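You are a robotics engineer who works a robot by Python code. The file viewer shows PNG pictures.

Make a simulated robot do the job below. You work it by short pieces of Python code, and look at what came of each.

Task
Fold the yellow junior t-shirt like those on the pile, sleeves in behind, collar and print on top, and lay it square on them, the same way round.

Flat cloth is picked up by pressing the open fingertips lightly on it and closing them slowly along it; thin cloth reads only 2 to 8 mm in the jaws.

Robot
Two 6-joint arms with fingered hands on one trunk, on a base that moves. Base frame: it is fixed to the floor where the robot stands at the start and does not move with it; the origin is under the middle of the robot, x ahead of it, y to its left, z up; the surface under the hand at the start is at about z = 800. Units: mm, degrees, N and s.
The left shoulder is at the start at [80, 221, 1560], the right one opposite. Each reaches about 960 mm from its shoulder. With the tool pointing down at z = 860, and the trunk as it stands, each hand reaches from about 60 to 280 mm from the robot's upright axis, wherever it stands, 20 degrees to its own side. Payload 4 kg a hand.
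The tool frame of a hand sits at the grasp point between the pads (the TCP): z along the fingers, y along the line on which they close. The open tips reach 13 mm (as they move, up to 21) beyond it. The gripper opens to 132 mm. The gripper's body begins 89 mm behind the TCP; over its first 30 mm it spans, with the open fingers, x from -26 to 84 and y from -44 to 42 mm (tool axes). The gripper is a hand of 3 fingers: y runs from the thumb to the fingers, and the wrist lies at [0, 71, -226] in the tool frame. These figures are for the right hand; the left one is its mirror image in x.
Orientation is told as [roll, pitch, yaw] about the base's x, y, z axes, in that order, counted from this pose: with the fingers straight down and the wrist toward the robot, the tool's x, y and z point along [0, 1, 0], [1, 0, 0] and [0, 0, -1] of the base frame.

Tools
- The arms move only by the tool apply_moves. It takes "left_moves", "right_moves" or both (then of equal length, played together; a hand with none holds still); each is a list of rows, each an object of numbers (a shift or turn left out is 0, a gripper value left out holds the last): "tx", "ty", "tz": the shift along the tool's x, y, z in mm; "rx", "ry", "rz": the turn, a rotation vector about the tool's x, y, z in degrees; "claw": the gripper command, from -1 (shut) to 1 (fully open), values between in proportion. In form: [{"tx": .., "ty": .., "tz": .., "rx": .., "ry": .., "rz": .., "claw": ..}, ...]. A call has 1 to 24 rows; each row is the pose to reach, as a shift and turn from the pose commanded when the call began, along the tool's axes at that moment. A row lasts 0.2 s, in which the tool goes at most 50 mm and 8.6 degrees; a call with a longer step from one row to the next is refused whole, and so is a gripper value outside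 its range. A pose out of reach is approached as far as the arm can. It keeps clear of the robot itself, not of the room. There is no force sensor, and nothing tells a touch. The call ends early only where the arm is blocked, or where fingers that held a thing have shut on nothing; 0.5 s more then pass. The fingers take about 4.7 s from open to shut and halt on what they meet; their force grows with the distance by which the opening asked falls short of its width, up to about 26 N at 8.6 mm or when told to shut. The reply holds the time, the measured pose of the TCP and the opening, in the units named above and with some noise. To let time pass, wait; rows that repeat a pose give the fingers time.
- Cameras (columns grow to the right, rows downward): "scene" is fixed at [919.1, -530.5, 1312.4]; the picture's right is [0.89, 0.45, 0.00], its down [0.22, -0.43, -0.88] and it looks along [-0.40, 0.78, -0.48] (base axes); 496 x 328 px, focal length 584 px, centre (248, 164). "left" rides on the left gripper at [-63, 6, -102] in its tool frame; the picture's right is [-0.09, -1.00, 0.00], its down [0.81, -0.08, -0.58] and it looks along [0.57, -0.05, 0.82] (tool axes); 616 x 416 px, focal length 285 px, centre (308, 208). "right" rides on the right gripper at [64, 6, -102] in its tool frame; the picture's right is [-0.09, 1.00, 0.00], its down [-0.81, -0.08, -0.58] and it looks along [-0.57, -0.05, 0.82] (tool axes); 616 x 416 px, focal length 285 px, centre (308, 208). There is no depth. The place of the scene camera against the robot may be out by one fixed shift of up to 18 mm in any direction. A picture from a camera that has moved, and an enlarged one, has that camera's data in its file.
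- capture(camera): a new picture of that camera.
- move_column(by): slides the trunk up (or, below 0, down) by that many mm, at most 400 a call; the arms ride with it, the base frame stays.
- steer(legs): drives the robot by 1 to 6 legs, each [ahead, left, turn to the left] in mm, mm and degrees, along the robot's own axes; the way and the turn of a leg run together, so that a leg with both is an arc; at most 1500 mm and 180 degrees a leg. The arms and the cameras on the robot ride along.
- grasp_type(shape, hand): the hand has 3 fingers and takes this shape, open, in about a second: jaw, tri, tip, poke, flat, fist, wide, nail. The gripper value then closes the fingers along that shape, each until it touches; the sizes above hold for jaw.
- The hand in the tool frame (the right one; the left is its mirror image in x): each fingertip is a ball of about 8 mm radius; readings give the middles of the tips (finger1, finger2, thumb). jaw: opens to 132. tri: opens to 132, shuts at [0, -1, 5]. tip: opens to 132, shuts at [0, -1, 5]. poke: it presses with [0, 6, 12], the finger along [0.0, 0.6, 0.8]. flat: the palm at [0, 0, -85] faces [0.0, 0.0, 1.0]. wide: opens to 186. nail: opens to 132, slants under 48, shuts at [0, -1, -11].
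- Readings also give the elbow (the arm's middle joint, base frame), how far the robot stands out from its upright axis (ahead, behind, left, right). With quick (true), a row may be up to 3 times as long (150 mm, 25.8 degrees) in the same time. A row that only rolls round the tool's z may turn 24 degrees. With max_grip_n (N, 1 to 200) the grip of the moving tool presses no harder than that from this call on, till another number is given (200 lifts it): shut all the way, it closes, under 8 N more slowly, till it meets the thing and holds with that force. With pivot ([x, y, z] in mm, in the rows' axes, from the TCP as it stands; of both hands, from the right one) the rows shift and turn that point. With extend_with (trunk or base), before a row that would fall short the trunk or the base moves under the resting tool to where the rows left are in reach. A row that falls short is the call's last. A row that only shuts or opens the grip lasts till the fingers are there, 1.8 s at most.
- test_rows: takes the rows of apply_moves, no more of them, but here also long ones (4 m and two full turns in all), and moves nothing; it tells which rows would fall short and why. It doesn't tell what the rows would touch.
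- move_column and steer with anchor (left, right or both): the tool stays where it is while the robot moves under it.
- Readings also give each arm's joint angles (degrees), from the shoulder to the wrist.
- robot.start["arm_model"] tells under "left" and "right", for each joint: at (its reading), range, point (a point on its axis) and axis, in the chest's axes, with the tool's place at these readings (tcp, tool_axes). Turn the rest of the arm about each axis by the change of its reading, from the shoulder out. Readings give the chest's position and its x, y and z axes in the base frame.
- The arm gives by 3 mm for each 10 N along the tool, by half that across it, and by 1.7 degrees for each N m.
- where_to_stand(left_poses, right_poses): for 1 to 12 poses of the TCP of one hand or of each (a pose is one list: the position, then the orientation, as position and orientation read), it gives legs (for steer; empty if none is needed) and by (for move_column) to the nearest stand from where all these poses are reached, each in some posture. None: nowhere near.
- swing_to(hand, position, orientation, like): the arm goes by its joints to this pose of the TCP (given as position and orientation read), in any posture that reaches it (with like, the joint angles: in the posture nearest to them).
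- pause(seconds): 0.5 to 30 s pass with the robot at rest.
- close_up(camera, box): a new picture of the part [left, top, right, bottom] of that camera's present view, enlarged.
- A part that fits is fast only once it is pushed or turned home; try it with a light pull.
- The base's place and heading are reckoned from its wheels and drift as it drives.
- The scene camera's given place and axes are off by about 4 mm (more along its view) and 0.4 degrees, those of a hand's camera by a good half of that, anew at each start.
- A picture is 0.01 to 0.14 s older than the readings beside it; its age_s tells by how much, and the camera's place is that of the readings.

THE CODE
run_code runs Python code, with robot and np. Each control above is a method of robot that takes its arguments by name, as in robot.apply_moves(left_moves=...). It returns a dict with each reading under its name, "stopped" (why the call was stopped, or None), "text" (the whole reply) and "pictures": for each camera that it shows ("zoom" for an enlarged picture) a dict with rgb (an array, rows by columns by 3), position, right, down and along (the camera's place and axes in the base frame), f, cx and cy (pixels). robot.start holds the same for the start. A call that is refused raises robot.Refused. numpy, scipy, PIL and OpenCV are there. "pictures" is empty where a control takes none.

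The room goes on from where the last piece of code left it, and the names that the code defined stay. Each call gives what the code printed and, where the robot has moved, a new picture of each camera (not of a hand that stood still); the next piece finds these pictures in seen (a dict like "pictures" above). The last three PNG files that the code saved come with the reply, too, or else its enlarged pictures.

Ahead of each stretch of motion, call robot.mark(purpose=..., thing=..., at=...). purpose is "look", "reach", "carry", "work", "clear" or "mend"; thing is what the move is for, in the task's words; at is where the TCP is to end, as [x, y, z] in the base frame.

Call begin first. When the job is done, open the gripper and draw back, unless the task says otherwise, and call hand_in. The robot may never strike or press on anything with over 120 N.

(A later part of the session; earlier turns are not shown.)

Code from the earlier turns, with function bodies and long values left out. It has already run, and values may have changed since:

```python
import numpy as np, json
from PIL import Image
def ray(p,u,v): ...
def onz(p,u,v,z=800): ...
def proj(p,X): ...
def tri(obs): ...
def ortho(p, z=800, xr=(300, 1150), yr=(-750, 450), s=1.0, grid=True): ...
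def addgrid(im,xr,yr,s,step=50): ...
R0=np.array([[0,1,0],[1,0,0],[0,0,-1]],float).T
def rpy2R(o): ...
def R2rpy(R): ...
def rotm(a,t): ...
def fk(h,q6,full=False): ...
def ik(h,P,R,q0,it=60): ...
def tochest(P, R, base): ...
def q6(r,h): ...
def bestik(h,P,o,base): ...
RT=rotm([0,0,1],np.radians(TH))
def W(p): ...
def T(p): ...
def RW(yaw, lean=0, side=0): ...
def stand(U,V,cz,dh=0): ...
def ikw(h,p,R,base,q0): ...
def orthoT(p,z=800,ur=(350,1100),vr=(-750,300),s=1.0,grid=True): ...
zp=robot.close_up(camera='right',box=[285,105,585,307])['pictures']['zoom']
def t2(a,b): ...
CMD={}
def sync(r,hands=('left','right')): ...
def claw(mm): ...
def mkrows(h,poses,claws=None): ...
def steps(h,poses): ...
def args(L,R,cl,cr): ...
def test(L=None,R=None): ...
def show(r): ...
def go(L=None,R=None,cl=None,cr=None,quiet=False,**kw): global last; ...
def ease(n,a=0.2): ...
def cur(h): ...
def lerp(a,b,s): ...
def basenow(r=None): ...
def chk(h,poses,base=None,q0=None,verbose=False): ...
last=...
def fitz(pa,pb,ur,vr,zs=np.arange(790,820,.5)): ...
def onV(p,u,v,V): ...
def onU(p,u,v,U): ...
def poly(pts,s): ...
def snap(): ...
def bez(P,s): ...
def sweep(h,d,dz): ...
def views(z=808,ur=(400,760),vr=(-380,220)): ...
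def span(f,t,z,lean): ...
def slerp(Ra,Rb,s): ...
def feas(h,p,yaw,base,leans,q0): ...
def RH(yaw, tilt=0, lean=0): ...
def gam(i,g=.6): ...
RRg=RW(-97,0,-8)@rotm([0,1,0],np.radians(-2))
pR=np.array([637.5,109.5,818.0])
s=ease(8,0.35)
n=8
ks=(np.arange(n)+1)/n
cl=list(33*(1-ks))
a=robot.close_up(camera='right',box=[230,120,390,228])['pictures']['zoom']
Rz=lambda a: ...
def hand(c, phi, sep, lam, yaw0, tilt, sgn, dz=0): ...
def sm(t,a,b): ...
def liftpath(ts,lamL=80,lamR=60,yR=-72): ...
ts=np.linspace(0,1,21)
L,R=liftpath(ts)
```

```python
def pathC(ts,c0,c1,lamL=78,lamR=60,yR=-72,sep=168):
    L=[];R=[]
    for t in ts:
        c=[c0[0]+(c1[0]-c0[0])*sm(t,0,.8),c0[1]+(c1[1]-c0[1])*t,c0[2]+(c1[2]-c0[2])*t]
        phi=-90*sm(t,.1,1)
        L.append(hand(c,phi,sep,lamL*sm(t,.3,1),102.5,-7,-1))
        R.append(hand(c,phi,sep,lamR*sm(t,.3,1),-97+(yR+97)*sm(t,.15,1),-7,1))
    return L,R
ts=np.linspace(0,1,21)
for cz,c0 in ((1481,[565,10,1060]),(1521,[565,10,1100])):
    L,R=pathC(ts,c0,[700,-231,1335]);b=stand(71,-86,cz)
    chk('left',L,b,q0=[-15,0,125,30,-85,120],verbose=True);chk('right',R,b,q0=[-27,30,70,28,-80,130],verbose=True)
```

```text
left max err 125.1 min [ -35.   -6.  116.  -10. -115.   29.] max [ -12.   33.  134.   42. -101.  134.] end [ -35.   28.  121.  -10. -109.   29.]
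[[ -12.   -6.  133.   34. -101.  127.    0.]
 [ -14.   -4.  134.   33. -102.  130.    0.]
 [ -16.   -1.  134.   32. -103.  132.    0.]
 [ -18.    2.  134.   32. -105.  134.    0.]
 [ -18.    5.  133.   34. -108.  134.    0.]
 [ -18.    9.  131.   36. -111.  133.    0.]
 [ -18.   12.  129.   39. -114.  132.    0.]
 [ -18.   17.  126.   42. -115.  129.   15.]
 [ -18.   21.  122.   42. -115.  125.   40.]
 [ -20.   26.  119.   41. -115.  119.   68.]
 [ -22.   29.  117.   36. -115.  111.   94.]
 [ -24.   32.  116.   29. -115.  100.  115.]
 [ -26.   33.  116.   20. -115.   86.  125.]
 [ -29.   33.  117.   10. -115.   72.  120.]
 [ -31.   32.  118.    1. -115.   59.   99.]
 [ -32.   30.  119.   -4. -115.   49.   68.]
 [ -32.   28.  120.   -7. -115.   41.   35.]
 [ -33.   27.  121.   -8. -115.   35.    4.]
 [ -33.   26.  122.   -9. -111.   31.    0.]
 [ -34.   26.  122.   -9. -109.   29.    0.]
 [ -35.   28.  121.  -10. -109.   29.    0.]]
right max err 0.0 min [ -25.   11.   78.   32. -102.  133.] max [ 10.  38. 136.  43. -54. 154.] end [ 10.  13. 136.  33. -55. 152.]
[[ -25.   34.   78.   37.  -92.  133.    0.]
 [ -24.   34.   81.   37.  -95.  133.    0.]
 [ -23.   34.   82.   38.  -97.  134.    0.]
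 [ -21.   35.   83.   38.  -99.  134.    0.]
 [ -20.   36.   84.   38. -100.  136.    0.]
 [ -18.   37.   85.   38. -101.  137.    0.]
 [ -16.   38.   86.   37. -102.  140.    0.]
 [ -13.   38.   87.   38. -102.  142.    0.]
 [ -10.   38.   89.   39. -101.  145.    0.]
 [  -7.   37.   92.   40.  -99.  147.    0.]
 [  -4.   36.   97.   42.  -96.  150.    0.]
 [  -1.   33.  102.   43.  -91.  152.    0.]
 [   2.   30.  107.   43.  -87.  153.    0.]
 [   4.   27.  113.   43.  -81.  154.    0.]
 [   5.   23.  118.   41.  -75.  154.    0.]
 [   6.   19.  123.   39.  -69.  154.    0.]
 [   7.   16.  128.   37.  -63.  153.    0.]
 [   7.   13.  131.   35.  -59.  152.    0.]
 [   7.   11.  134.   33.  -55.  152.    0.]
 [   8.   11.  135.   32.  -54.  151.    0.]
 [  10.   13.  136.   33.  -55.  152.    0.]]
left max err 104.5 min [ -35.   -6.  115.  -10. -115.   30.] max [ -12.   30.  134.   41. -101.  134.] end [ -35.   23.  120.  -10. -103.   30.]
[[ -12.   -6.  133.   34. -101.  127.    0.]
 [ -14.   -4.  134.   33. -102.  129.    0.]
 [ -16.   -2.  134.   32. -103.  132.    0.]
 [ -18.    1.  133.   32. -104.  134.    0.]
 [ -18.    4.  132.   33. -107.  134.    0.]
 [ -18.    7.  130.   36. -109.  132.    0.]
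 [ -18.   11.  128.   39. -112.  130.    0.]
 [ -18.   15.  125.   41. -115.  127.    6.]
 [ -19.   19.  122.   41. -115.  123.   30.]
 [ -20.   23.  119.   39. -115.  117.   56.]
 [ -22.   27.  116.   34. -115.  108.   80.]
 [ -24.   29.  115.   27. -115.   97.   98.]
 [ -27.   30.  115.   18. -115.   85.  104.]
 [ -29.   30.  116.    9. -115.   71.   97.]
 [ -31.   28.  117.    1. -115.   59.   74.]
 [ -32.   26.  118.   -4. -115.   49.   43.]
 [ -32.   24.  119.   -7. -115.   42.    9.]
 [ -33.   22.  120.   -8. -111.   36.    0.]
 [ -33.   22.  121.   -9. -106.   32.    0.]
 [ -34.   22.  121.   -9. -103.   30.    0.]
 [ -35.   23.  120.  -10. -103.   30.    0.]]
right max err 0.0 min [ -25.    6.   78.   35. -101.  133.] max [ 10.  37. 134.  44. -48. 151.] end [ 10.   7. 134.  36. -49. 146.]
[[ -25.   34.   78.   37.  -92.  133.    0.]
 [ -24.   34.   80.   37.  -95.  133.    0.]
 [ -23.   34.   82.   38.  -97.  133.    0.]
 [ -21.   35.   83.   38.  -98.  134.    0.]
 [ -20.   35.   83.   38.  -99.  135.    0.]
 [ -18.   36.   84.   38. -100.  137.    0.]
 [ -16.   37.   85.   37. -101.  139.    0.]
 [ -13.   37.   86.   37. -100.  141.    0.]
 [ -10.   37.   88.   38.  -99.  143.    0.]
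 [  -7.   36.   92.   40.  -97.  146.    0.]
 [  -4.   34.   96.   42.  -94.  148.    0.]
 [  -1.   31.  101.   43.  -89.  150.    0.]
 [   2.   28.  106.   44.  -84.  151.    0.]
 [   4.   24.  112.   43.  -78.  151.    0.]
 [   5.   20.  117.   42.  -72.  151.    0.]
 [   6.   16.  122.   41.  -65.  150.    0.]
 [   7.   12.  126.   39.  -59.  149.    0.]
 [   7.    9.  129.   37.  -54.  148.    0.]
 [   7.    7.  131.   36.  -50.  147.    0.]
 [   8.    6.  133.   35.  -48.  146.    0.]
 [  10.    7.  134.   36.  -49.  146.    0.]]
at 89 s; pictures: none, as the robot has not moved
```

```python
def pathC(ts,c0,c1,lamL=78,lamR=60,yR=-70,sep=168,fw=22,a=(.05,.8),b=(.3,1),yL=102.5):
    L=[];R=[]
    for t in ts:
        c=[c0[0]+(c1[0]-c0[0])*sm(t,-.15,.6)-(c1[0]-c0[0])*sm(0,-.15,.6)*(1-sm(t,0,.6)),c0[1]+(c1[1]-c0[1])*t,c0[2]+(c1[2]-c0[2])*t]
        phi=-90*sm(t,*a)
        f=fw*sm(t,0,.4);lam=sm(t,*b)
        p,Rl=hand(c,phi,sep,(lamL-fw)*lam,102.5+(yL-102.5)*sm(t,.1,.7),-7,-1)
        Rl=RT@rotm([0,1,0],np.radians(-f))@RT.T@Rl
        L.append((p,Rl))
        R.append(hand(c,phi,sep,lamR*lam,-97+(yR+97)*sm(t,.1,.8),-7,1))
    return L,R
for cz,c0,c1,kw in ((1585,[565,10,1165],[705,-231,1340],dict(lamL=62,lamR=50)),(1585,[565,10,1165],[705,-231,1340],dict(lamL=62,lamR=50,fw=30)),(1585,[565,10,1165],[705,-231,1440],dict(fw=32,a=(.0,.7),b=(.25,.95)))):
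    L,R=pathC(ts,c0,c1,**kw);b=stand(71,-86,cz);print(cz,c1,kw)
    o=chk('left',L,b,q0=[-15,0,125,30,-85,120]);print(o[:,4].round(0));chk('right',R,b,q0=[-27,30,70,28,-80,130])
```

```text
1585 [705, -231, 1340] {'lamL': 62, 'lamR': 50}
left max err 53.8 min [ -32.   -6.  111.   -0. -115.   33.] max [-12.  26. 134.  37. -99. 128.] end [ -32.   26.  113.   -0. -112.   34.]
[-101. -101. -100.  -99.  -99. -101. -104. -108. -113. -115. -115. -115.
 -115. -115. -115. -115. -115. -115. -113. -112. -112.]
right max err 0.0 min [-25.   7.  77.  21. -95. 132.] max [ 10.  39. 129.  37. -54. 160.] end [ 10.   7. 129.  34. -55. 147.]
1585 [705, -231, 1340] {'lamL': 62, 'lamR': 50, 'fw': 30}
left max err 29.9 min [ -32.   -6.  113.   -0. -115.   32.] max [-12.  26. 134.  34. -96. 128.] end [ -32.   26.  113.   -0. -112.   34.]
[-101. -100.  -99.  -97.  -96.  -96.  -97. -101. -106. -112. -115. -115.
 -115. -115. -115. -115. -115. -114. -113. -112. -112.]
right max err 0.0 min [-25.   7.  77.  21. -95. 132.] max [ 10.  39. 129.  37. -54. 160.] end [ 10.   7. 129.  34. -55. 147.]
1585 [705, -231, 1440] {'fw': 32, 'a': (0.0, 0.7), 'b': (0.25, 0.95)}
left max err 46.4 min [ -35.   -6.  119.  -10. -115.   27.] max [ -12.   29.  134.   37. -101.  127.] end [ -35.   29.  120.  -10. -108.   29.]
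[-101. -102. -102. -103. -104. -106. -110. -114. -115. -115. -115. -115.
 -115. -115. -115. -112. -109. -107. -106. -107. -108.]
right max err 0.0 min [-25.  10.  78.  14. -95. 133.] max [ 10.  37. 135.  37. -52. 168.] end [ 10.  14. 135.  34. -56. 149.]
at 89 s; pictures: none, as the robot has not moved
```

```python
b=stand(71,-86,1585)
c0=np.array([565,10,1165.]);c1=np.array([712,-231,1340.])
for t in (0,.2,.35,.5,.65,.8,1):
    c=[c0[0]+(c1[0]-c0[0])*min(1,t/.55),c0[1]+(c1[1]-c0[1])*t,c0[2]+(c1[2]-c0[2])*t]
    phi=-90*sm(t,.0,.9)
    print('t',t,np.round(c),'phi',round(float(phi)))
    for tilt in (-7,-20,-30):
        out=[]
        for lam in range(0,91,15):
            p,Rl=hand(c,phi,168,lam,102.5,tilt,-1)
            q,e=ikw('left',p,Rl,b,[-20,15,120,20,-100,120+phi]);out.append(int(q[4]) if e<1 else -int(200+e))
        print('   tilt',tilt,out)
```

```text
t 0 [ 565.   10. 1165.] phi 0
   tilt -7 [-100, -106, -111, -203, -217, -225, -230]
   tilt -20 [-88, -94, -101, -106, -110, -113, -115]
   tilt -30 [-75, -83, -92, -98, -103, -107, -110]
t 0.2 [ 618.  -38. 1200.] phi -11
   tilt -7 [-109, -113, -207, -212, -210, -205, -114]
   tilt -20 [-99, -103, -106, -108, -108, -108, -108]
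   tilt -30 [-88, -92, -96, -99, -100, -101, -101]
t 0.35 [ 659.  -74. 1226.] phi -30
   tilt -7 [-224, -235, -232, -215, -113, -107, -102]
   tilt -20 [-111, -112, -111, -107, -103, -98, -93]
   tilt -30 [-103, -103, -101, -98, -93, -89, -84]
t 0.5 [ 699. -110. 1252.] phi -52
   tilt -7 [-282, -281, -262, -221, -108, -97, -85]
   tilt -20 [-245, -240, -217, -110, -99, -86, -74]
   tilt -30 [-212, -204, -111, -102, -90, -77, -64]
t 0.65 [ 712. -147. 1279.] phi -73
   tilt -7 [-333, -324, -294, -239, -108, -91, -73]
   tilt -20 [-301, -289, -257, -203, -101, -83, -64]
   tilt -30 [-274, -259, -227, -110, -96, -78, -58]
t 0.8 [ 712. -183. 1305.] phi -87
   tilt -7 [-359, -350, -317, -257, -111, -92, -71]
   tilt -20 [-333, -319, -285, -227, -105, -87, -65]
   tilt -30 [-310, -293, -259, -205, -102, -84, -64]
t 1 [ 712. -231. 1340.] phi -90
   tilt -7 [-348, -346, -321, -267, -113, -96, -76]
   tilt -20 [-327, -317, -289, -238, -108, -91, -70]
   tilt -30 [-305, -292, -264, -215, -105, -88, -69]
at 89 s; pictures: none, as the robot has not moved
```

```python
robot.mark(purpose='carry',thing='yellow junior t-shirt, by the shoulders to the pile',at=W([712,-470,1335]).round().tolist())
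s=ease(12,0.3)
pl,Rl=hand([565,10,963],0,167,5,102.5,-9,-1);pq,Rq=hand([565,10,963],0,167,5,-97,-5,1)
l0=cur('left');r0=cur('right')
L=list(zip(bez([l0,l0+[0,-10,60],pl],s),slerp(CMD['left'][1],Rl,s)))
R=list(zip(bez([r0,r0+[2,-10,71],pq],s),slerp(CMD['right'][1],Rq,s)))
test(L,R)
r=go(L,R)
```

```text
left max step [24.2  0.7]
right max step [24.5  1.6]
every row is in reach
left fingertips at the last pose, as now bent (base frame): [[486.0, 78.0, 963.0], [463.0, 73.0, 959.0], [478.0, 64.0, 963.0]]
right fingertips at the last pose, as now bent (base frame): [[652.0, 81.0, 959.0], [628.0, 82.0, 962.0], [640.0, 94.0, 964.0]]
t 92.4 stopped None chest z 1380.9
  left [481.7   8.9 963.5] cmd [481.5  10.  963. ] [-10.0, -4.6, 109.9] w 9.5 [[-11.8, 6.3, 3.1], [12.3, 8.0, 2.3], [0.4, -4.6, 0.1]] [-16.9, -5.3, 0.0, 134.6, 26.4, -101.3, 127.6]
  right [646.4   9.4 963.8] cmd [648.5  10.  963. ] [-5.7, 4.9, -89.7] w 8.3 [[11.5, 8.0, 3.0], [-11.6, 7.3, 1.9], [-0.3, -5.3, -0.8]] [-23.9, 30.8, 0.0, 83.2, 40.2, -91.0, 131.6]
at 92 s; pictures: scene, right, left
```

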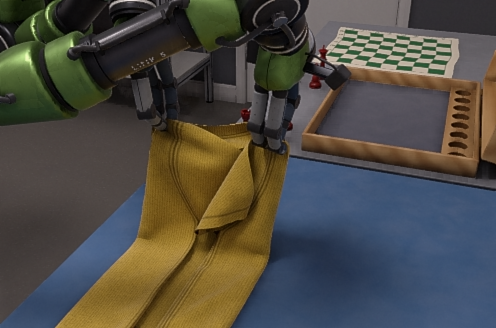

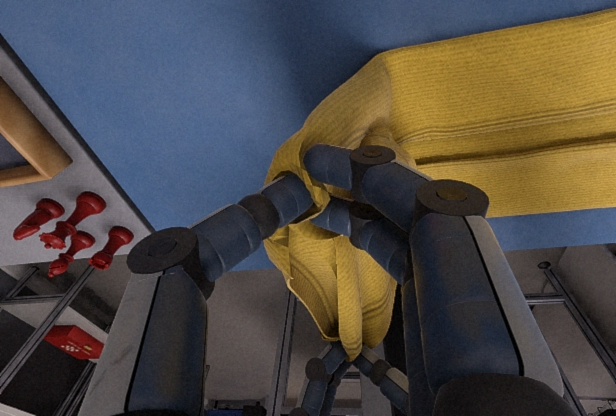

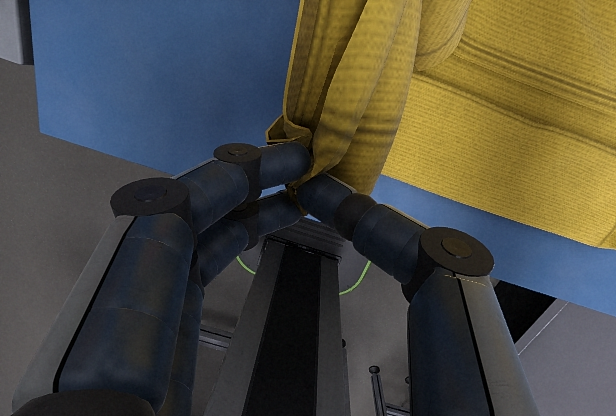

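```python
z0=last['chest position'][2]
r=robot.move_column(by=203);last=r
for h in CMD: CMD[h]=(CMD[h][0]+[0,0,203],CMD[h][1])
show(r)
def pathC(ts):
    L=[];R=[];c0=np.array([565,10,1166.]);c1=np.array([712,-231,1340.])
    for t in ts:
        c=[c0[0]+(c1[0]-c0[0])*np.sin(np.pi/2*min(1,t/.7)),c0[1]+(c1[1]-c0[1])*t,c0[2]+(c1[2]-c0[2])*np.sin(np.pi/2*t)**1*0.35+(c1[2]-c0[2])*t*.65]
        phi=-90*sm(t,0.02,1)
        lam=np.interp(t,[0,.2,.35,.5,.65,1],[5,28,46,61,68,70])
        tl=np.interp(t,[0,.2,.45,.75,1],[-9,-18,-19,-11,-8])
        L.append(hand(c,phi,167,lam,102.5,tl,-1))
        R.append(hand(c,phi,167,5+(lam-5)*.8,-97+20*sm(t,.1,.8),-5-2*t,1))
    return L,R
s=ease(40,0.18);LC,RC=pathC(s)
chk('left',LC);chk('right',RC);print(steps('left',LC),steps('right',RC))
print(robot.test_rows(**args(LC[1::2],RC[1::2],None,None))['text'])
```

```text
t 95.7 stopped None chest z 1583.6
  left [ 481.3    9.1 1165.9] cmd [ 481.5   10.  1166. ] [-10.0, -4.7, 109.8] w 9.5 [[-11.8, 6.3, 3.1], [12.3, 8.0, 2.3], [0.4, -4.6, 0.1]] [-16.9, -5.4, 0.0, 134.6, 26.4, -101.3, 127.5]
  right [ 646.     9.8 1166.1] cmd [ 648.5   10.  1166. ] [-5.7, 4.8, -89.7] w 8.3 [[11.5, 8.0, 3.0], [-11.6, 7.3, 1.9], [-0.3, -5.3, -0.8]] [-23.9, 30.8, 0.0, 83.1, 40.2, -90.9, 131.7]
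left max err 0.0 min [ -38.   -5.  114.  -19. -111.   31.] max [ -17.   22.  134.   26. -100.  128.] end [ -32.   22.  114.   -4. -103.   31.]
right max err 0.0 min [-24.   3.  80.  34. -90. 120.] max [  8.  32. 128.  75. -40. 148.] end [  8.   3. 128.  35. -41. 148.]
(np.float64(12.701283699313072), np.float64(5.242647005769217)) (np.float64(15.242984611600729), np.float64(4.193559495999235))
every row is in reach
left fingertips at the last pose, as now bent (base frame): [[730.0, -69.0, 1348.0], [729.0, -46.0, 1344.0], [723.0, -61.0, 1336.0]]
right fingertips at the last pose, as now bent (base frame): [[746.0, -238.0, 1334.0], [737.0, -216.0, 1333.0], [746.0, -224.0, 1345.0]]
at 96 s; pictures: scene, right, left
```

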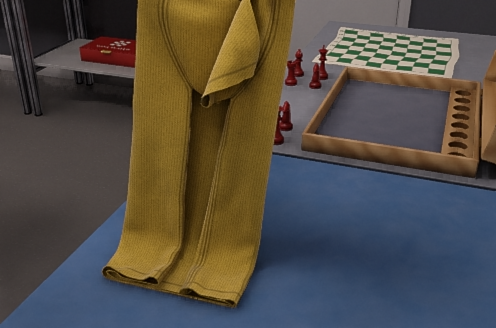

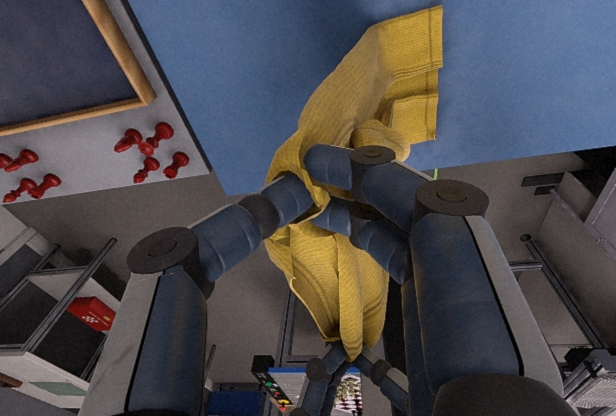

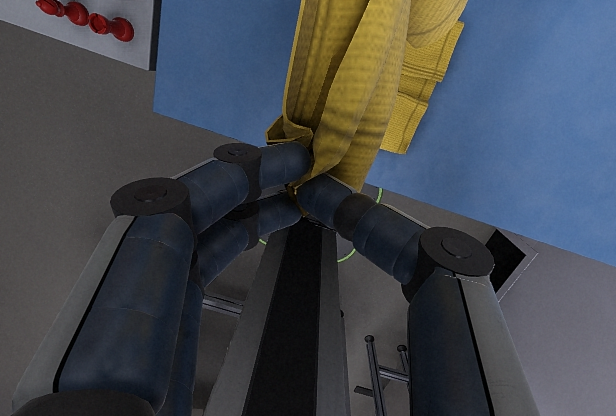

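```python
def pathC(ts):
    L=[];R=[];c0=np.array([565,10,1166.]);c1=np.array([712,-231,1340.])
    for t in ts:
        c=[c0[0]+(c1[0]-c0[0])*np.sin(np.pi/2*min(1,t/.7)),c0[1]+(c1[1]-c0[1])*t**1.15,c0[2]+(c1[2]-c0[2])*(np.sin(np.pi/2*t)*.8+.2*t)]
        phi=-90*sm(t,0.04,1)
        lam=np.interp(t,[0,.2,.35,.5,.65,1],[5,28,46,61,68,70])
        tl=np.interp(t,[0,.2,.45,.75,1],[-9,-19,-20,-11,-8])
        L.append(hand(c,phi,167,lam,102.5,tl,-1))
        R.append(hand(c,phi,167,5+(lam-5)*.8,-97+16*sm(t,.1,.8),-5-2*t,1))
    return L,R
s=ease(24,0.14);LC,RC=pathC(s)
o1=chk('left',LC);o2=chk('right',RC);st=(steps('left',LC),steps('right',RC));print(st)
tr=robot.test_rows(**args(LC,RC,None,None));print(tr['text'])
if max(st[0][1],st[1][1])<8.55 and tr['text'].startswith('every row') and o1[:,4].min()>-114.5:
    r=go(LC,RC)
```

```text
left max err 0.0 min [ -38.   -5.  114.  -20. -113.   30.] max [ -17.   22.  134.   25. -102.  127.] end [ -32.   22.  114.   -4. -103.   31.]
right max err 0.0 min [-24.   3.  79.  29. -90. 125.] max [  8.  34. 128.  73. -38. 155.] end [  8.   3. 128.  31. -39. 153.]
((np.float64(20.788750046224965), np.float64(8.256360277715087)), (np.float64(24.26613307505497), np.float64(6.881450992341827)))
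every row is in reach
left fingertips at the last pose, as now bent (base frame): [[730.0, -69.0, 1348.0], [729.0, -46.0, 1344.0], [723.0, -61.0, 1336.0]]
right fingertips at the last pose, as now bent (base frame): [[745.0, -238.0, 1333.0], [738.0, -215.0, 1333.0], [746.0, -224.0, 1345.0]]
t 102.5 stopped None chest z 1583.3
  left [ 711.7 -148.7 1340.1] cmd [ 712.  -147.5 1340. ] [-39.2, -66.5, 40.3] w 9.2 [[-11.8, 6.3, 3.1], [12.2, 7.5, 2.9], [0.4, -4.6, 0.1]] [-32.6, 22.4, 0.0, 114.6, -3.9, -102.8, 31.2]
  right [ 710.  -316.  1340.5] cmd [ 712.  -314.5 1340. ] [6.9, 55.7, -156.2] w 8.0 [[11.1, 7.0, 2.3], [-12.0, 5.7, 2.2], [-0.3, -5.3, -0.8]] [8.1, 2.9, 0.0, 128.7, 31.6, -39.6, 152.8]
at 103 s; pictures: scene, right, left
```

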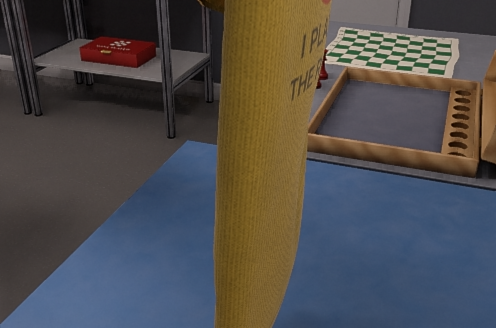

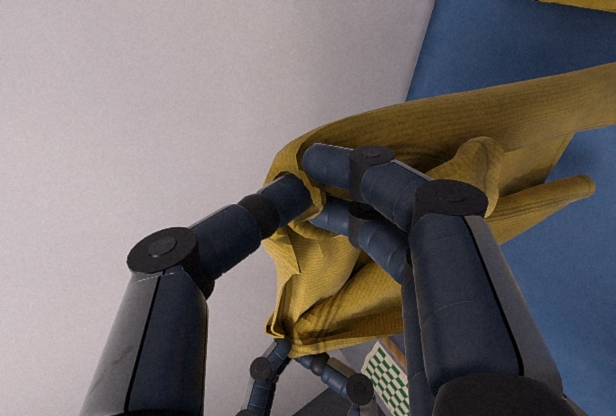

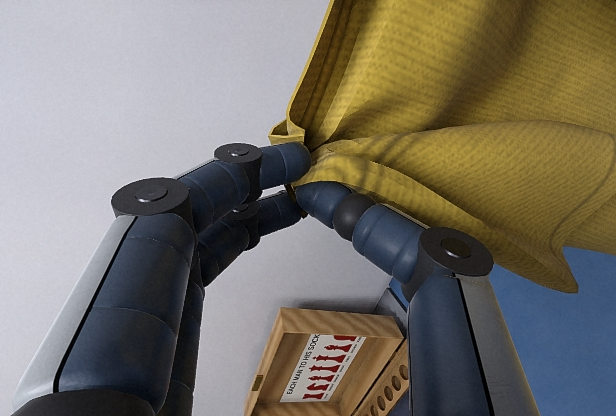

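```python
P9=snap()
for c in('left','right'):
    p=P9[c];print(c,T(p['position']).round(0),'right',T(p['right']).round(2),'down',T(p['down']).round(2),'along',T(p['along']).round(2))
Image.fromarray(np.hstack([gam(P9['left']['rgb'],.75),gam(P9['right']['rgb'],.75)])).save('a.png')
a=robot.close_up(camera='right',box=[330,20,616,280])['pictures']['zoom']
Image.fromarray(gam(a['rgb'],.7)).resize((1232,832),Image.LANCZOS).save('b.png')
Image.fromarray(gam(P9['scene']['rgb'],.75)).resize((992,656),Image.LANCZOS).save('c.png')
```

```text
left [ 614. -194. 1393.] right [-0.34 -0.31 -0.89] down [-0.52  0.85 -0.1 ] along [ 0.79  0.43 -0.45]
right [ 635. -392. 1397.] right [-0.55 -0.07 -0.83] down [-0.58  0.74  0.33] along [ 0.59  0.67 -0.45]
at 103 s; pictures: a.png, b.png, c.png
```

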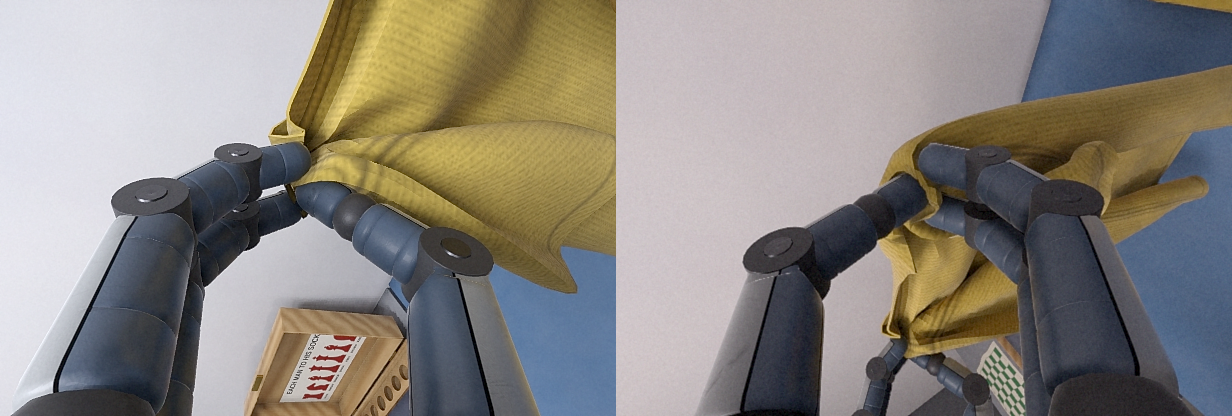

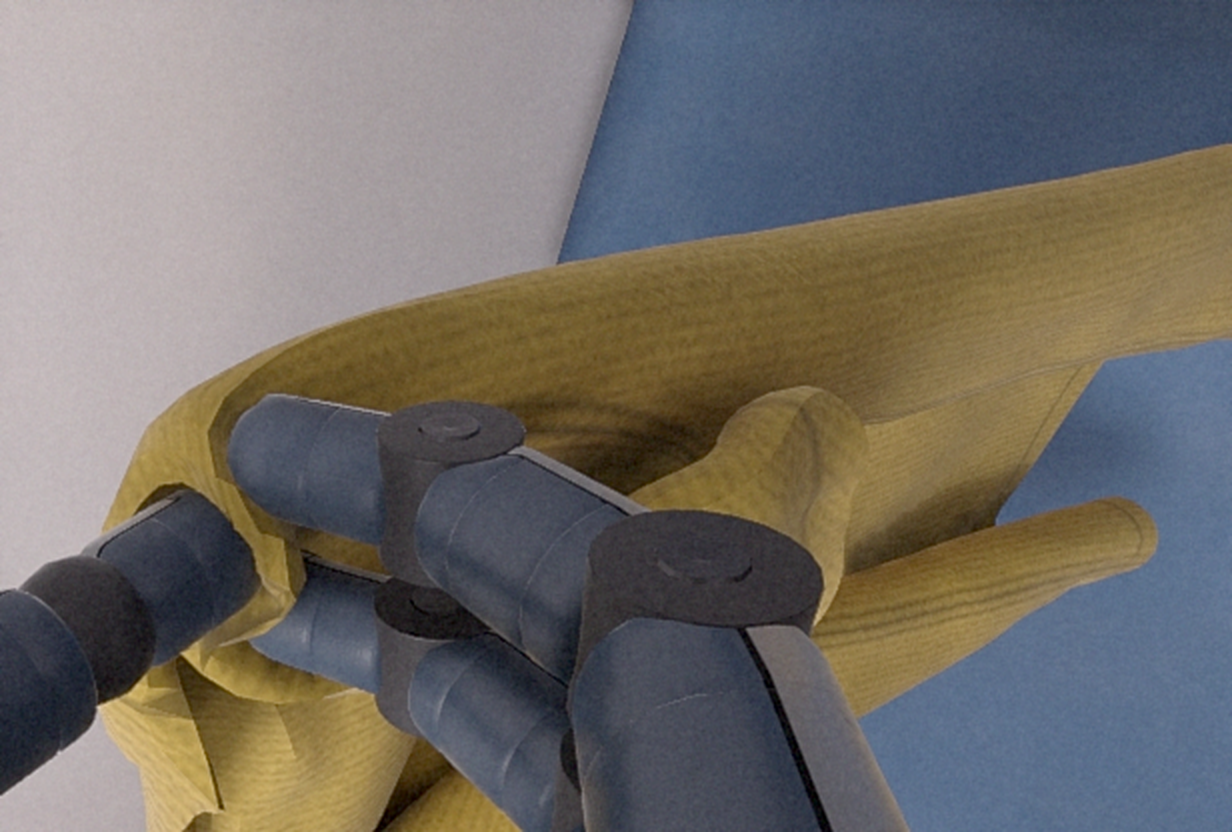

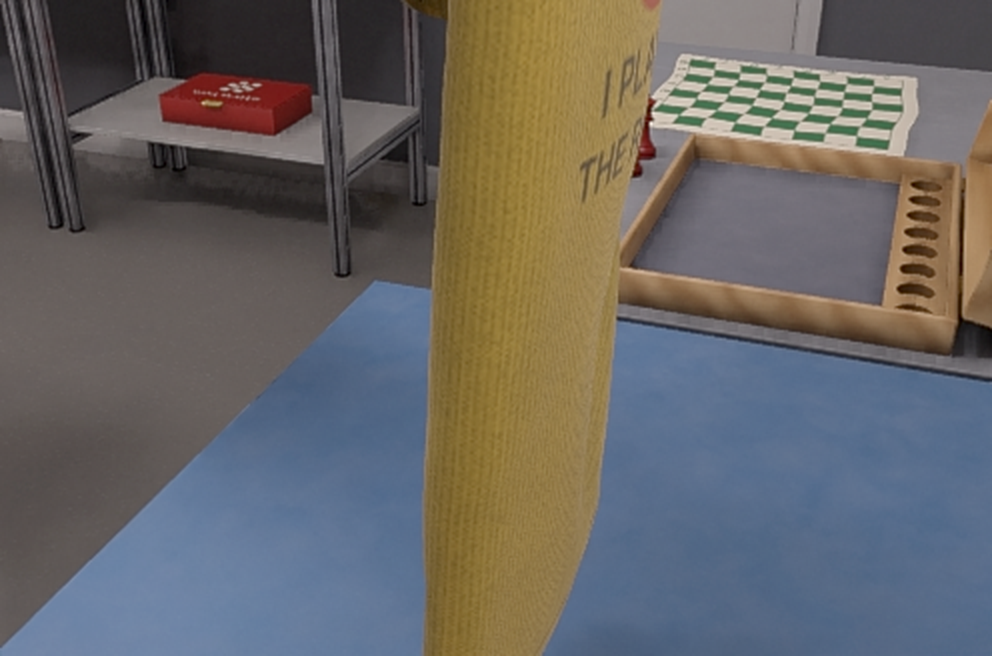

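```python
for uv in [(1095,365),(1040,455),(995,525)]:
    print('hem',[onU(a,uv[0]/2,uv[1]/2,U).round(0) for U in (700,712,725)])
print('right edge',[T(onz(a,616,145/2,z)).round(0) for z in (900,1000)],[T(onz(a,616,340/2,z)).round(0) for z in (900,1000)])
print('right sleeve end',[T(onz(a,1150/2,535/2,z)).round(0) for z in (1200,1160,1120)])
print('left sleeve tip',[T(onz(P9['left'],577,291,z)).round(0) for z in (1200,1180,1160)])
sc=dict(P9['scene']);sc['position']=sc['position']+W([-1.5,-19,0])
print('scene: right fold',[onV(sc,u,v,-320).round(0) for u,v in((223,10),(217,150),(214,320))])
print('scene: left edge',[onV(sc,u,v,-140).round(0) for u,v in((329,5),(309,130),(299,250),(273,327))])
print('print',[onU(sc,u,v,716).round(0) for u,v in((303,43),(292,90),(326,1))])
b=robot.close_up(camera='left',box=[316,80,616,320])['pictures']['zoom']
Image.fromarray(gam(b['rgb'],.8)).resize((1232,832),Image.LANCZOS).save('b.png')
c=robot.close_up(camera='right',box=[230,200,480,400])['pictures']['zoom']
Image.fromarray(gam(c['rgb'],.7)).resize((1232,832),Image.LANCZOS).save('c.png')
```

```text
hem [array([ 700., -275., 1023.]), array([ 712., -254.,  954.]), array([ 725., -230.,  879.])]
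hem [array([ 700., -237., 1005.]), array([ 712., -208.,  932.]), array([ 725., -176.,  853.])]
hem [array([ 700., -201.,  991.]), array([ 712., -165.,  915.]), array([ 725., -127.,  834.])]
right edge [array([ 729., -320.,  900.]), array([ 710., -335., 1000.])] [array([ 690., -262.,  900.]), array([ 679., -288., 1000.])]
right sleeve end [array([ 648., -310., 1200.]), array([ 651., -293., 1160.]), array([ 653., -276., 1120.])]
left sleeve tip [array([ 661., -138., 1200.]), array([ 665., -132., 1180.]), array([ 670., -126., 1160.])]
scene: right fold [array([ 707., -320., 1222.]), array([ 700., -320., 1122.]), array([ 693., -320.,  959.])]
scene: left edge [array([ 736., -140., 1187.]), array([ 724., -140., 1062.]), array([ 720., -140.,  912.]), array([ 692., -140.,  786.])]
print [array([ 716., -150., 1153.]), array([ 716., -183., 1119.]), array([ 716.,  -63., 1172.])]
at 103 s; pictures: b.png, c.png
```

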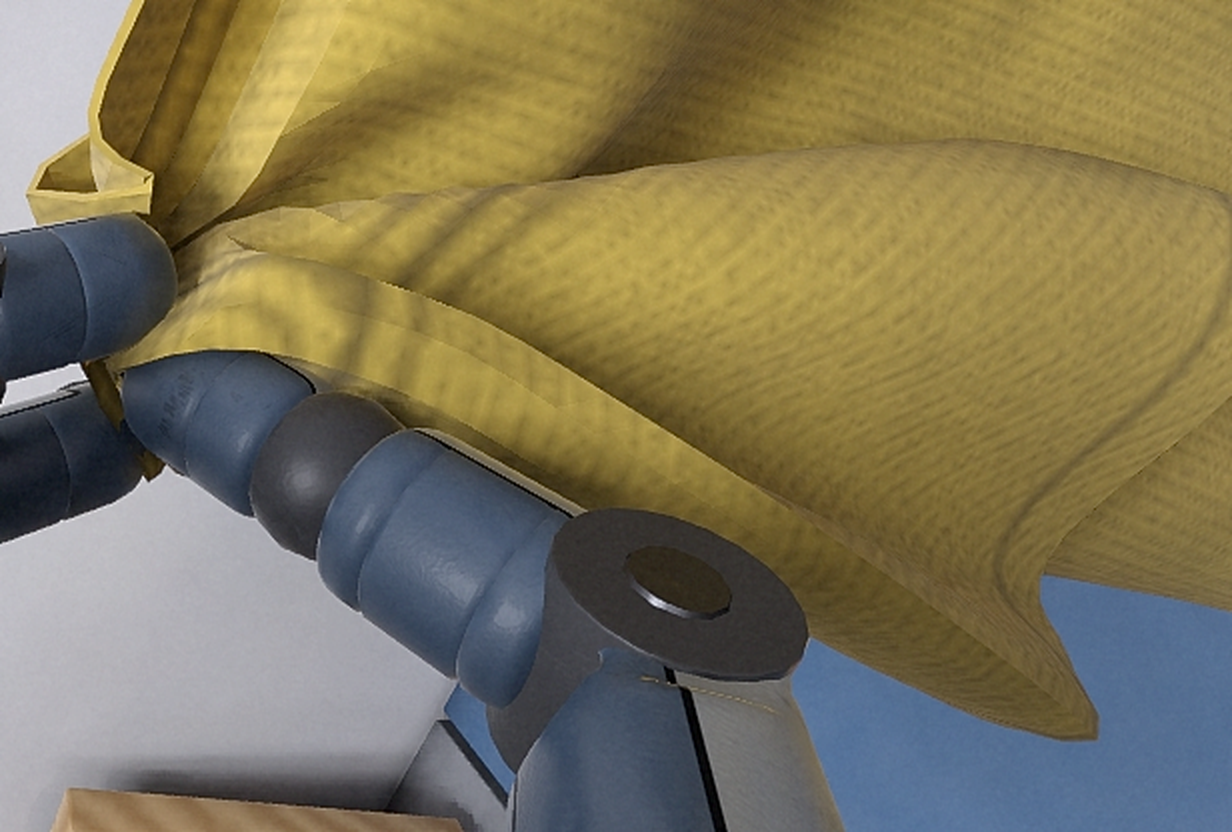

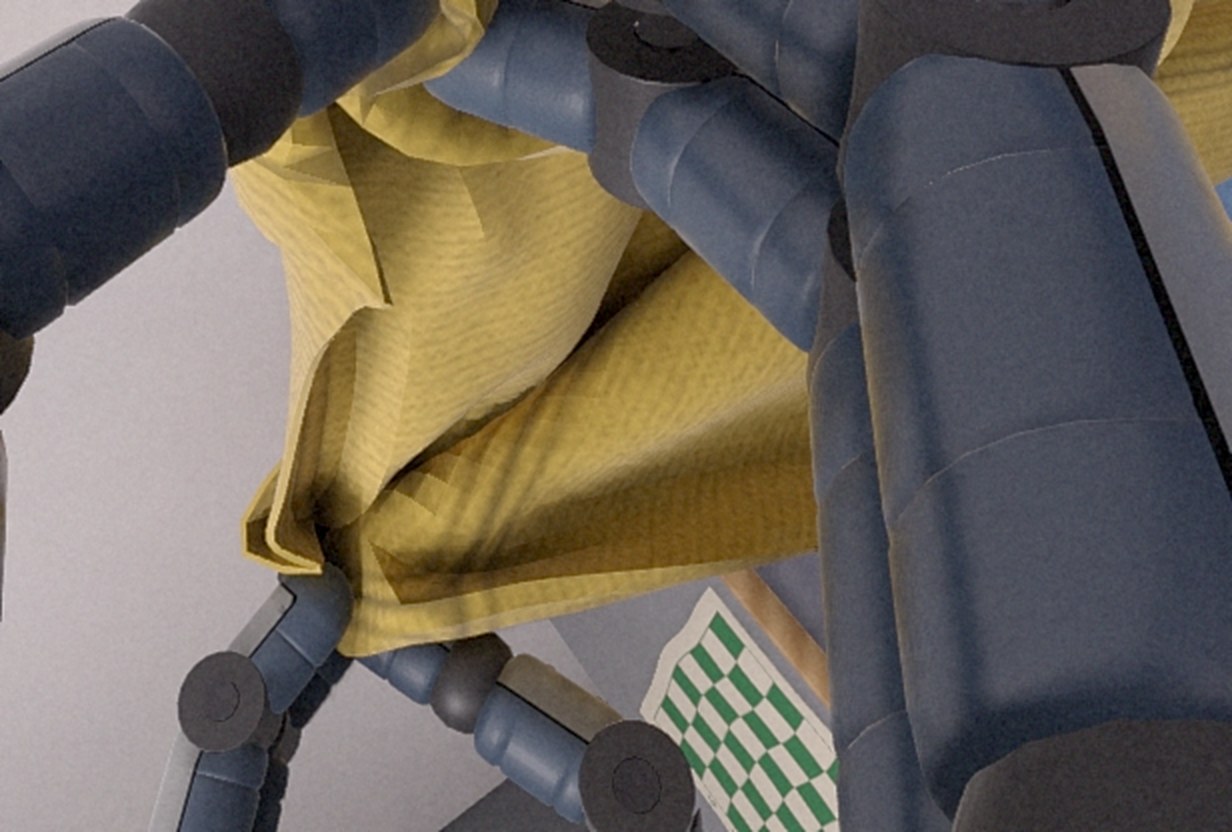

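```python
def rebase(r0,r1):
    a=r0['robot x, y, heading'];b=r1['robot x, y, heading'];Rd=Rz(b[2]-a[2])
    for h in CMD:
        p,R=CMD[h];CMD[h]=(Rd@(p-[a[0],a[1],0])+[b[0],b[1],0],Rd@R)
r0=last
r=robot.steer(legs=[[0,-236,0]]);last=r;rebase(r0,r);show(r);print(r['robot x, y, heading'],T(r['robot x, y, heading'][:2]+[0]))
P10=snap()
a=robot.close_up(camera='right',box=[380,0,616,240])['pictures']['zoom']
Image.fromarray(gam(a['rgb'],.7)).resize((1232,832),Image.LANCZOS).save('b.png')
Image.fromarray(np.hstack([gam(orthoT(P10[c],847,(560,1080),(-650,-250),1.5),.7) for c in('left','right')])).save('c.png')
```

```text
t 105.4 stopped None chest z 1583.3
  left [ 711.7 -382.8 1339.9] cmd [ 707.1 -374.9 1340. ] [-38.5, -66.6, 39.8] w 9.2 [[-11.8, 6.3, 3.1], [12.2, 7.5, 2.9], [0.4, -4.6, 0.1]] [-32.6, 22.5, 0.0, 114.6, -4.0, -103.0, 31.2]
  right [ 710.7 -549.8 1340.2] cmd [ 707.7 -541.9 1340. ] [6.2, 56.1, -156.7] w 8.0 [[11.1, 7.0, 2.3], [-12.0, 5.7, 2.2], [-0.3, -5.3, -0.8]] [8.1, 2.8, 0.0, 128.6, 31.9, -39.2, 152.9]
[104.2, -305.5, 7.2] [  65.64073678 -316.0366809     0.        ]
at 106 s; pictures: scene, right, left, b.png, c.png
```

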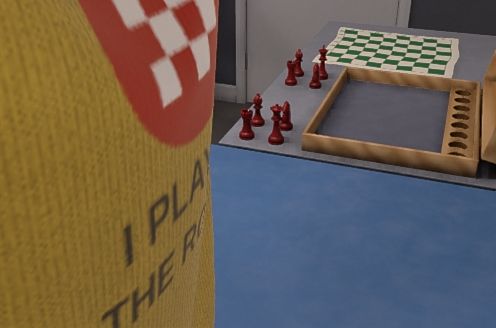

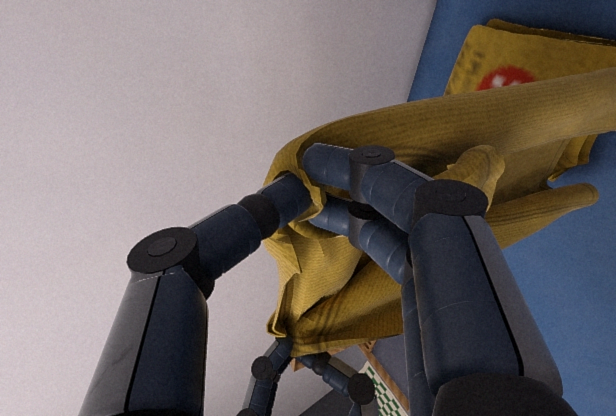

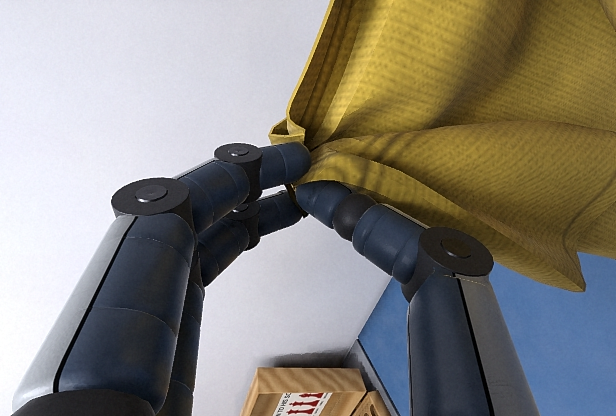

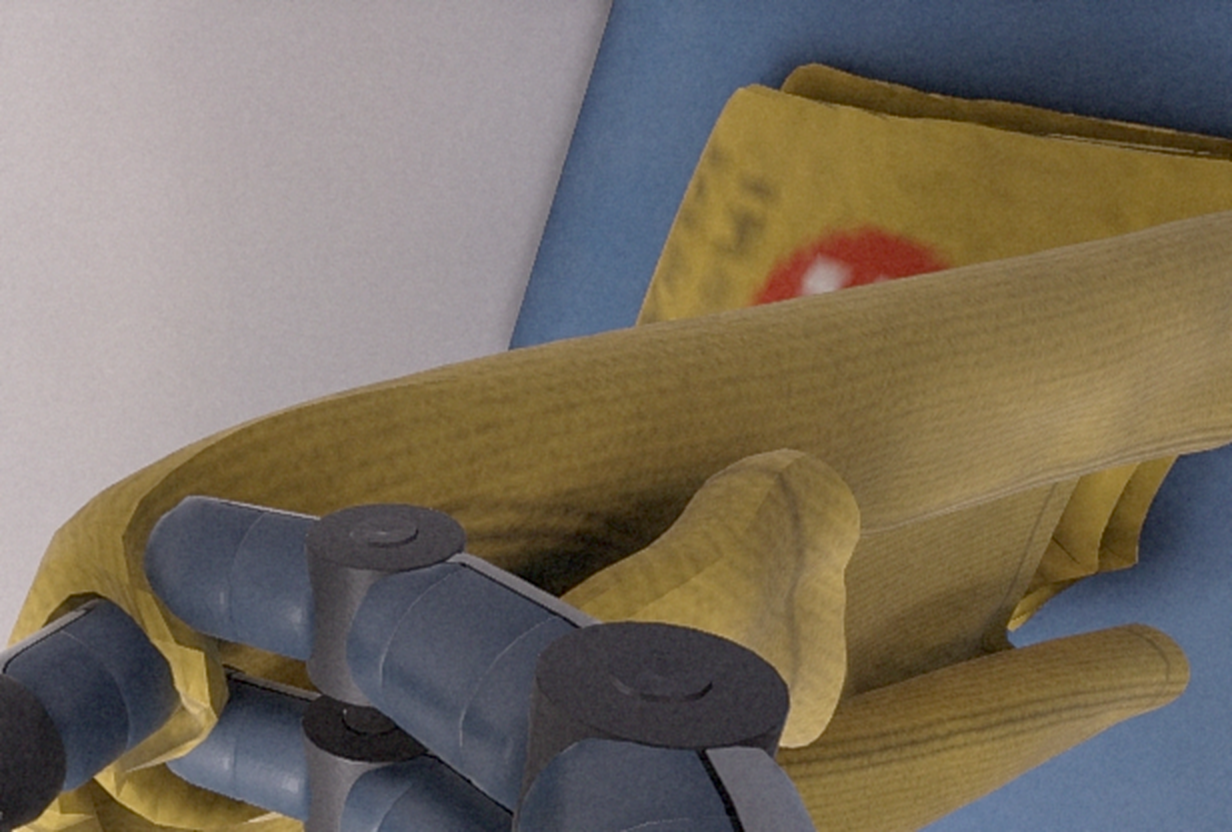

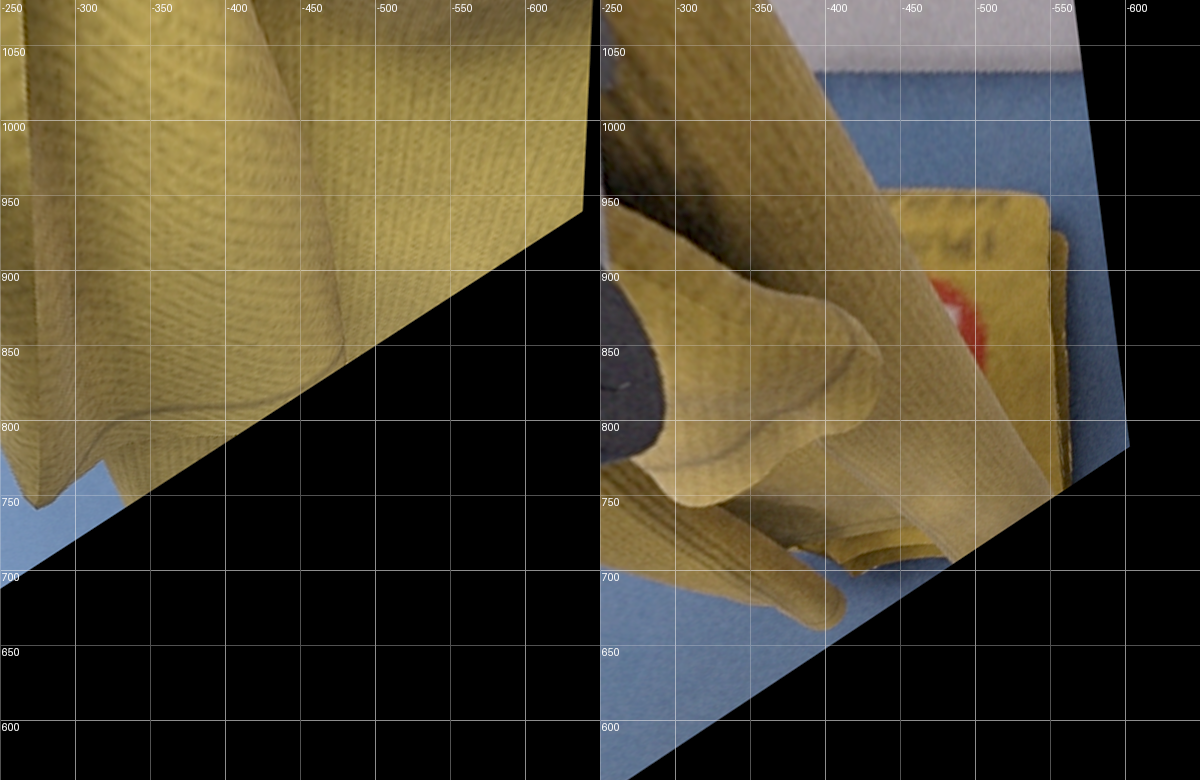

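```python
print(last['chest position'],last['chest axes'],r0['chest position'],r0['chest axes'])
sync(last)
b=robot.close_up(camera='left',box=[240,290,426,416])['pictures']['zoom']
Image.fromarray(gam(orthoT(b,800,(850,1120),(150,450),2.5),.8)).save('a.png')
ims=[]
for z in (845,852,860):
    ims.append(np.vstack([gam(orthoT(zp,z,(680,980),(-600,-340),1.5),.7),gam(orthoT(a,z,(680,980),(-600,-340),1.5),.6)]))
Image.fromarray(np.hstack(ims)).save('b.png')
```

```text
[112.5, -309.3, 1583.3] [[0.9924, 0.123, -0.0023], [-0.123, 0.9924, 0.0023], [0.0026, -0.002, 1.0]] [83.4, -75.7, 1583.3] [[0.9926, 0.1216, -0.0023], [-0.1216, 0.9926, 0.0008], [0.0024, -0.0005, 1.0]]
at 108 s; pictures: a.png, b.png
```

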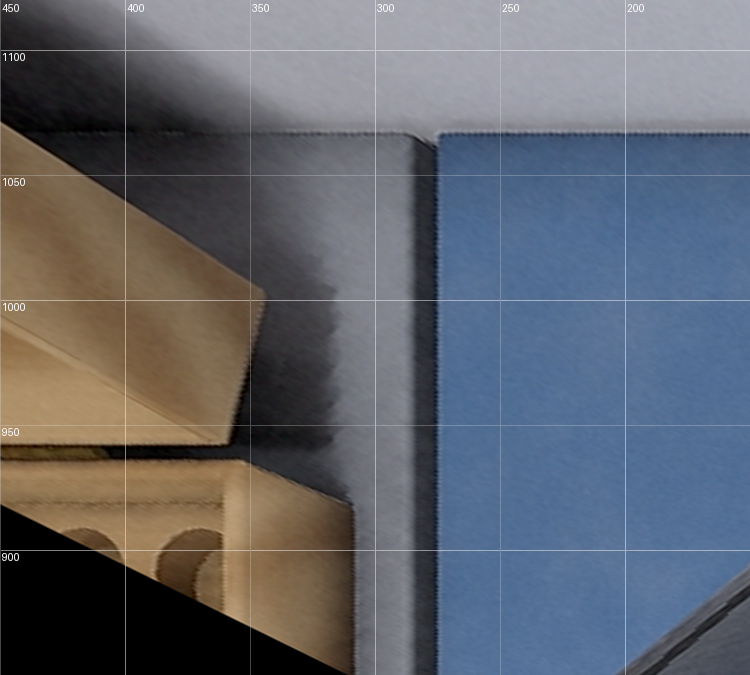

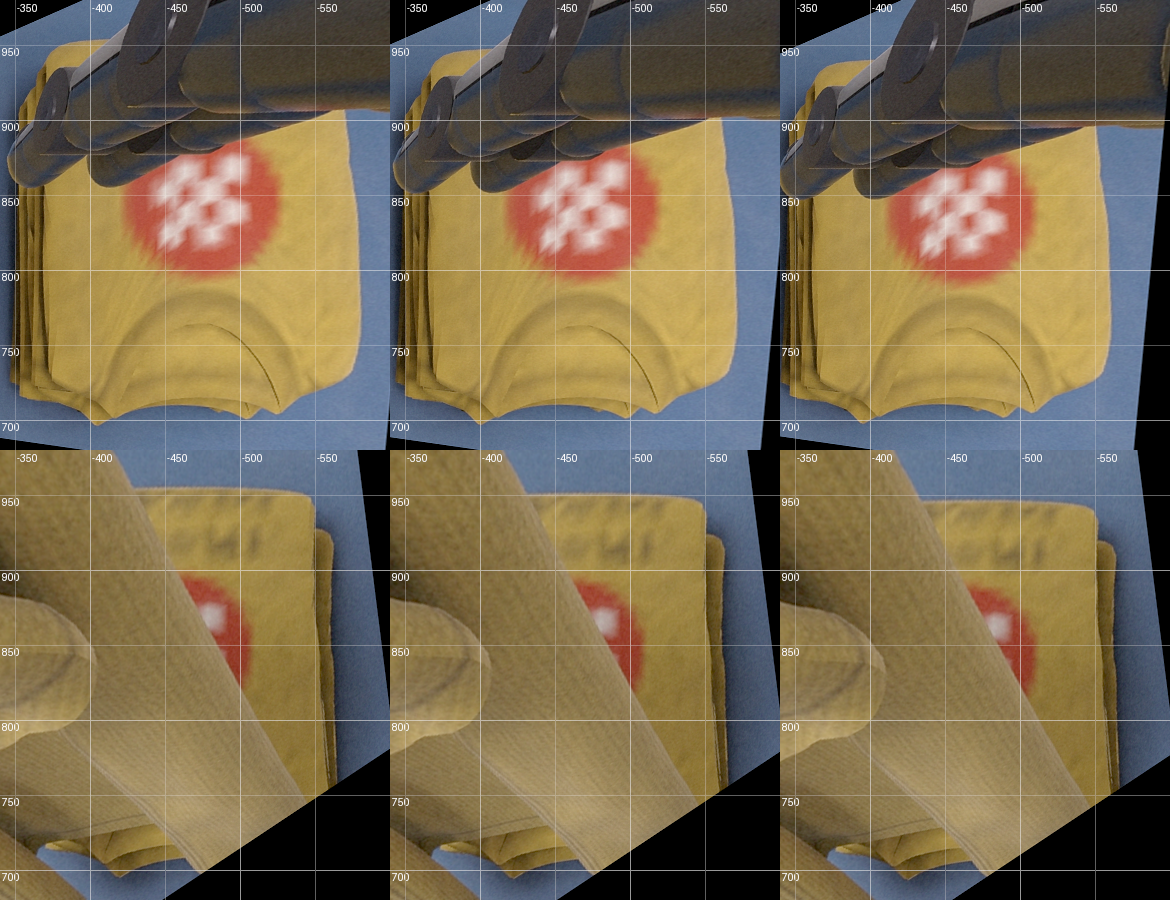

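```python
VC=-458
def both(U,z,lamL,lamR,V=VC,sep=167,yR=-81,yL=102.5,tl=-8,tr=-7,dl=(0,0,0),dr=(0,0,0)):
    pl,Rl=hand([U,V,z],-90,sep,lamL,yL,tl,-1);pq,Rq=hand([U,V,z],-90,sep,lamR,yR,tr,1)
    return (pl+dl,Rl),(pq+dr,Rq)
robot.mark(purpose='work',thing='yellow junior t-shirt, lay its lower half on the pile',at=W([940,VC-83,1065]).round().tolist())
path=poly([[711.5,-466.3,1340,70,57],[722,VC,1303,68,56],[735,VC,1288,67,55],[835,VC,1181,58,48]],ease(18,0.2))
X=[both(p[0],p[2],p[3],p[4],V=p[1]) for p in path];L=[x[0] for x in X];R=[x[1] for x in X]
chk('left',L);chk('right',R);test(L,R)
for cz in (1400,1430):
    b=basenow();b[3]=cz
    X2=[both(*p) for p in [(835,1181,58,48),(890,1120,58,48),(940,1065,62,48),(890,1015,52,42),(830,955,42,36),(770,905,36,32),(755,895,32,30)]]
    chk('left',[x[0] for x in X2],b);chk('right',[x[1] for x in X2],b)
```

```text
left max err 0.0 min [ -33.   22.   72.   -4. -102.   26.] max [-24.  34. 113.   5. -83.  31.] end [-24.  34.  72.   5. -83.  26.]
right max err 0.0 min [  5.   2.  88.  32. -39. 135.] max [  9.  16. 127.  44. -24. 152.] end [  5.  16.  88.  44. -24. 135.]
left max step [14.3  0.9]
right max step [14.3  0.7]
every row is in reach
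left fingertips at the last pose, as now bent (base frame): [[881.0, -277.0, 1188.0], [879.0, -254.0, 1182.0], [872.0, -268.0, 1177.0]]
right fingertips at the last pose, as now bent (base frame): [[896.0, -445.0, 1175.0], [889.0, -422.0, 1175.0], [898.0, -431.0, 1185.0]]
left max err 0.0 min [ -24.   35.   45.    6. -106.   22.] max [-21.  54.  84.  16. -72.  31.] end [-23.  35.  61.  16. -97.  31.]
right max err 0.0 min [  4.   9.  70.  22. -47. 138.] max [  6.  35. 106.  42. -23. 162.] end [  6.   9.  90.  30. -35. 150.]
left max err 0.0 min [ -24.   35.   40.    6. -103.   21.] max [-21.  54.  83.  16. -67.  29.] end [-23.  35.  56.  16. -92.  29.]
right max err 0.0 min [  4.   9.  66.  24. -43. 129.] max [  6.  34. 104.  50. -20. 159.] end [  6.   9.  85.  34. -30. 145.]
at 108 s; pictures: scene
```

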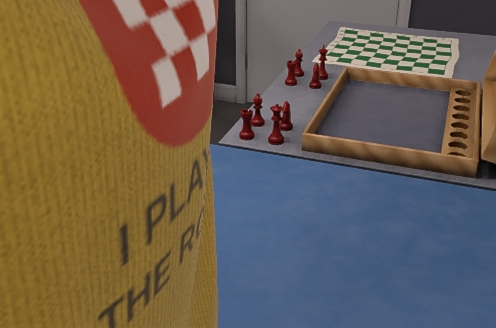

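```python
r=go(L,R)
def look(z=862,ur=(640,1000),vr=(-620,-300),s=1.7):
    P=snap()
    Image.fromarray(np.hstack([gam(P['left']['rgb'],.8),gam(P['right']['rgb'],.7)])).save('a.png')
    Image.fromarray(np.hstack([gam(orthoT(P[c],z,ur,vr,s),.7) for c in('left','right')])).save('c.png');return P
P11=look()
```

```text
t 112.9 stopped None chest z 1583.3
  left [ 835.4 -372.6 1180.8] cmd [ 835.  -374.5 1181. ] [-27.4, -56.1, 30.0] w 9.2 [[-11.8, 6.3, 3.1], [12.2, 7.5, 2.9], [0.4, -4.6, 0.1]] [-23.6, 32.6, 0.0, 74.6, 5.4, -83.5, 26.2]
  right [ 834.5 -539.3 1181.2] cmd [ 835.  -541.5 1181. ] [2.9, 47.4, -159.4] w 8.0 [[11.1, 7.0, 2.3], [-12.0, 5.7, 2.2], [-0.3, -5.3, -0.8]] [4.7, 14.8, 0.0, 90.5, 43.3, -23.7, 136.5]
at 113 s; pictures: scene, right, left, a.png, c.png
```

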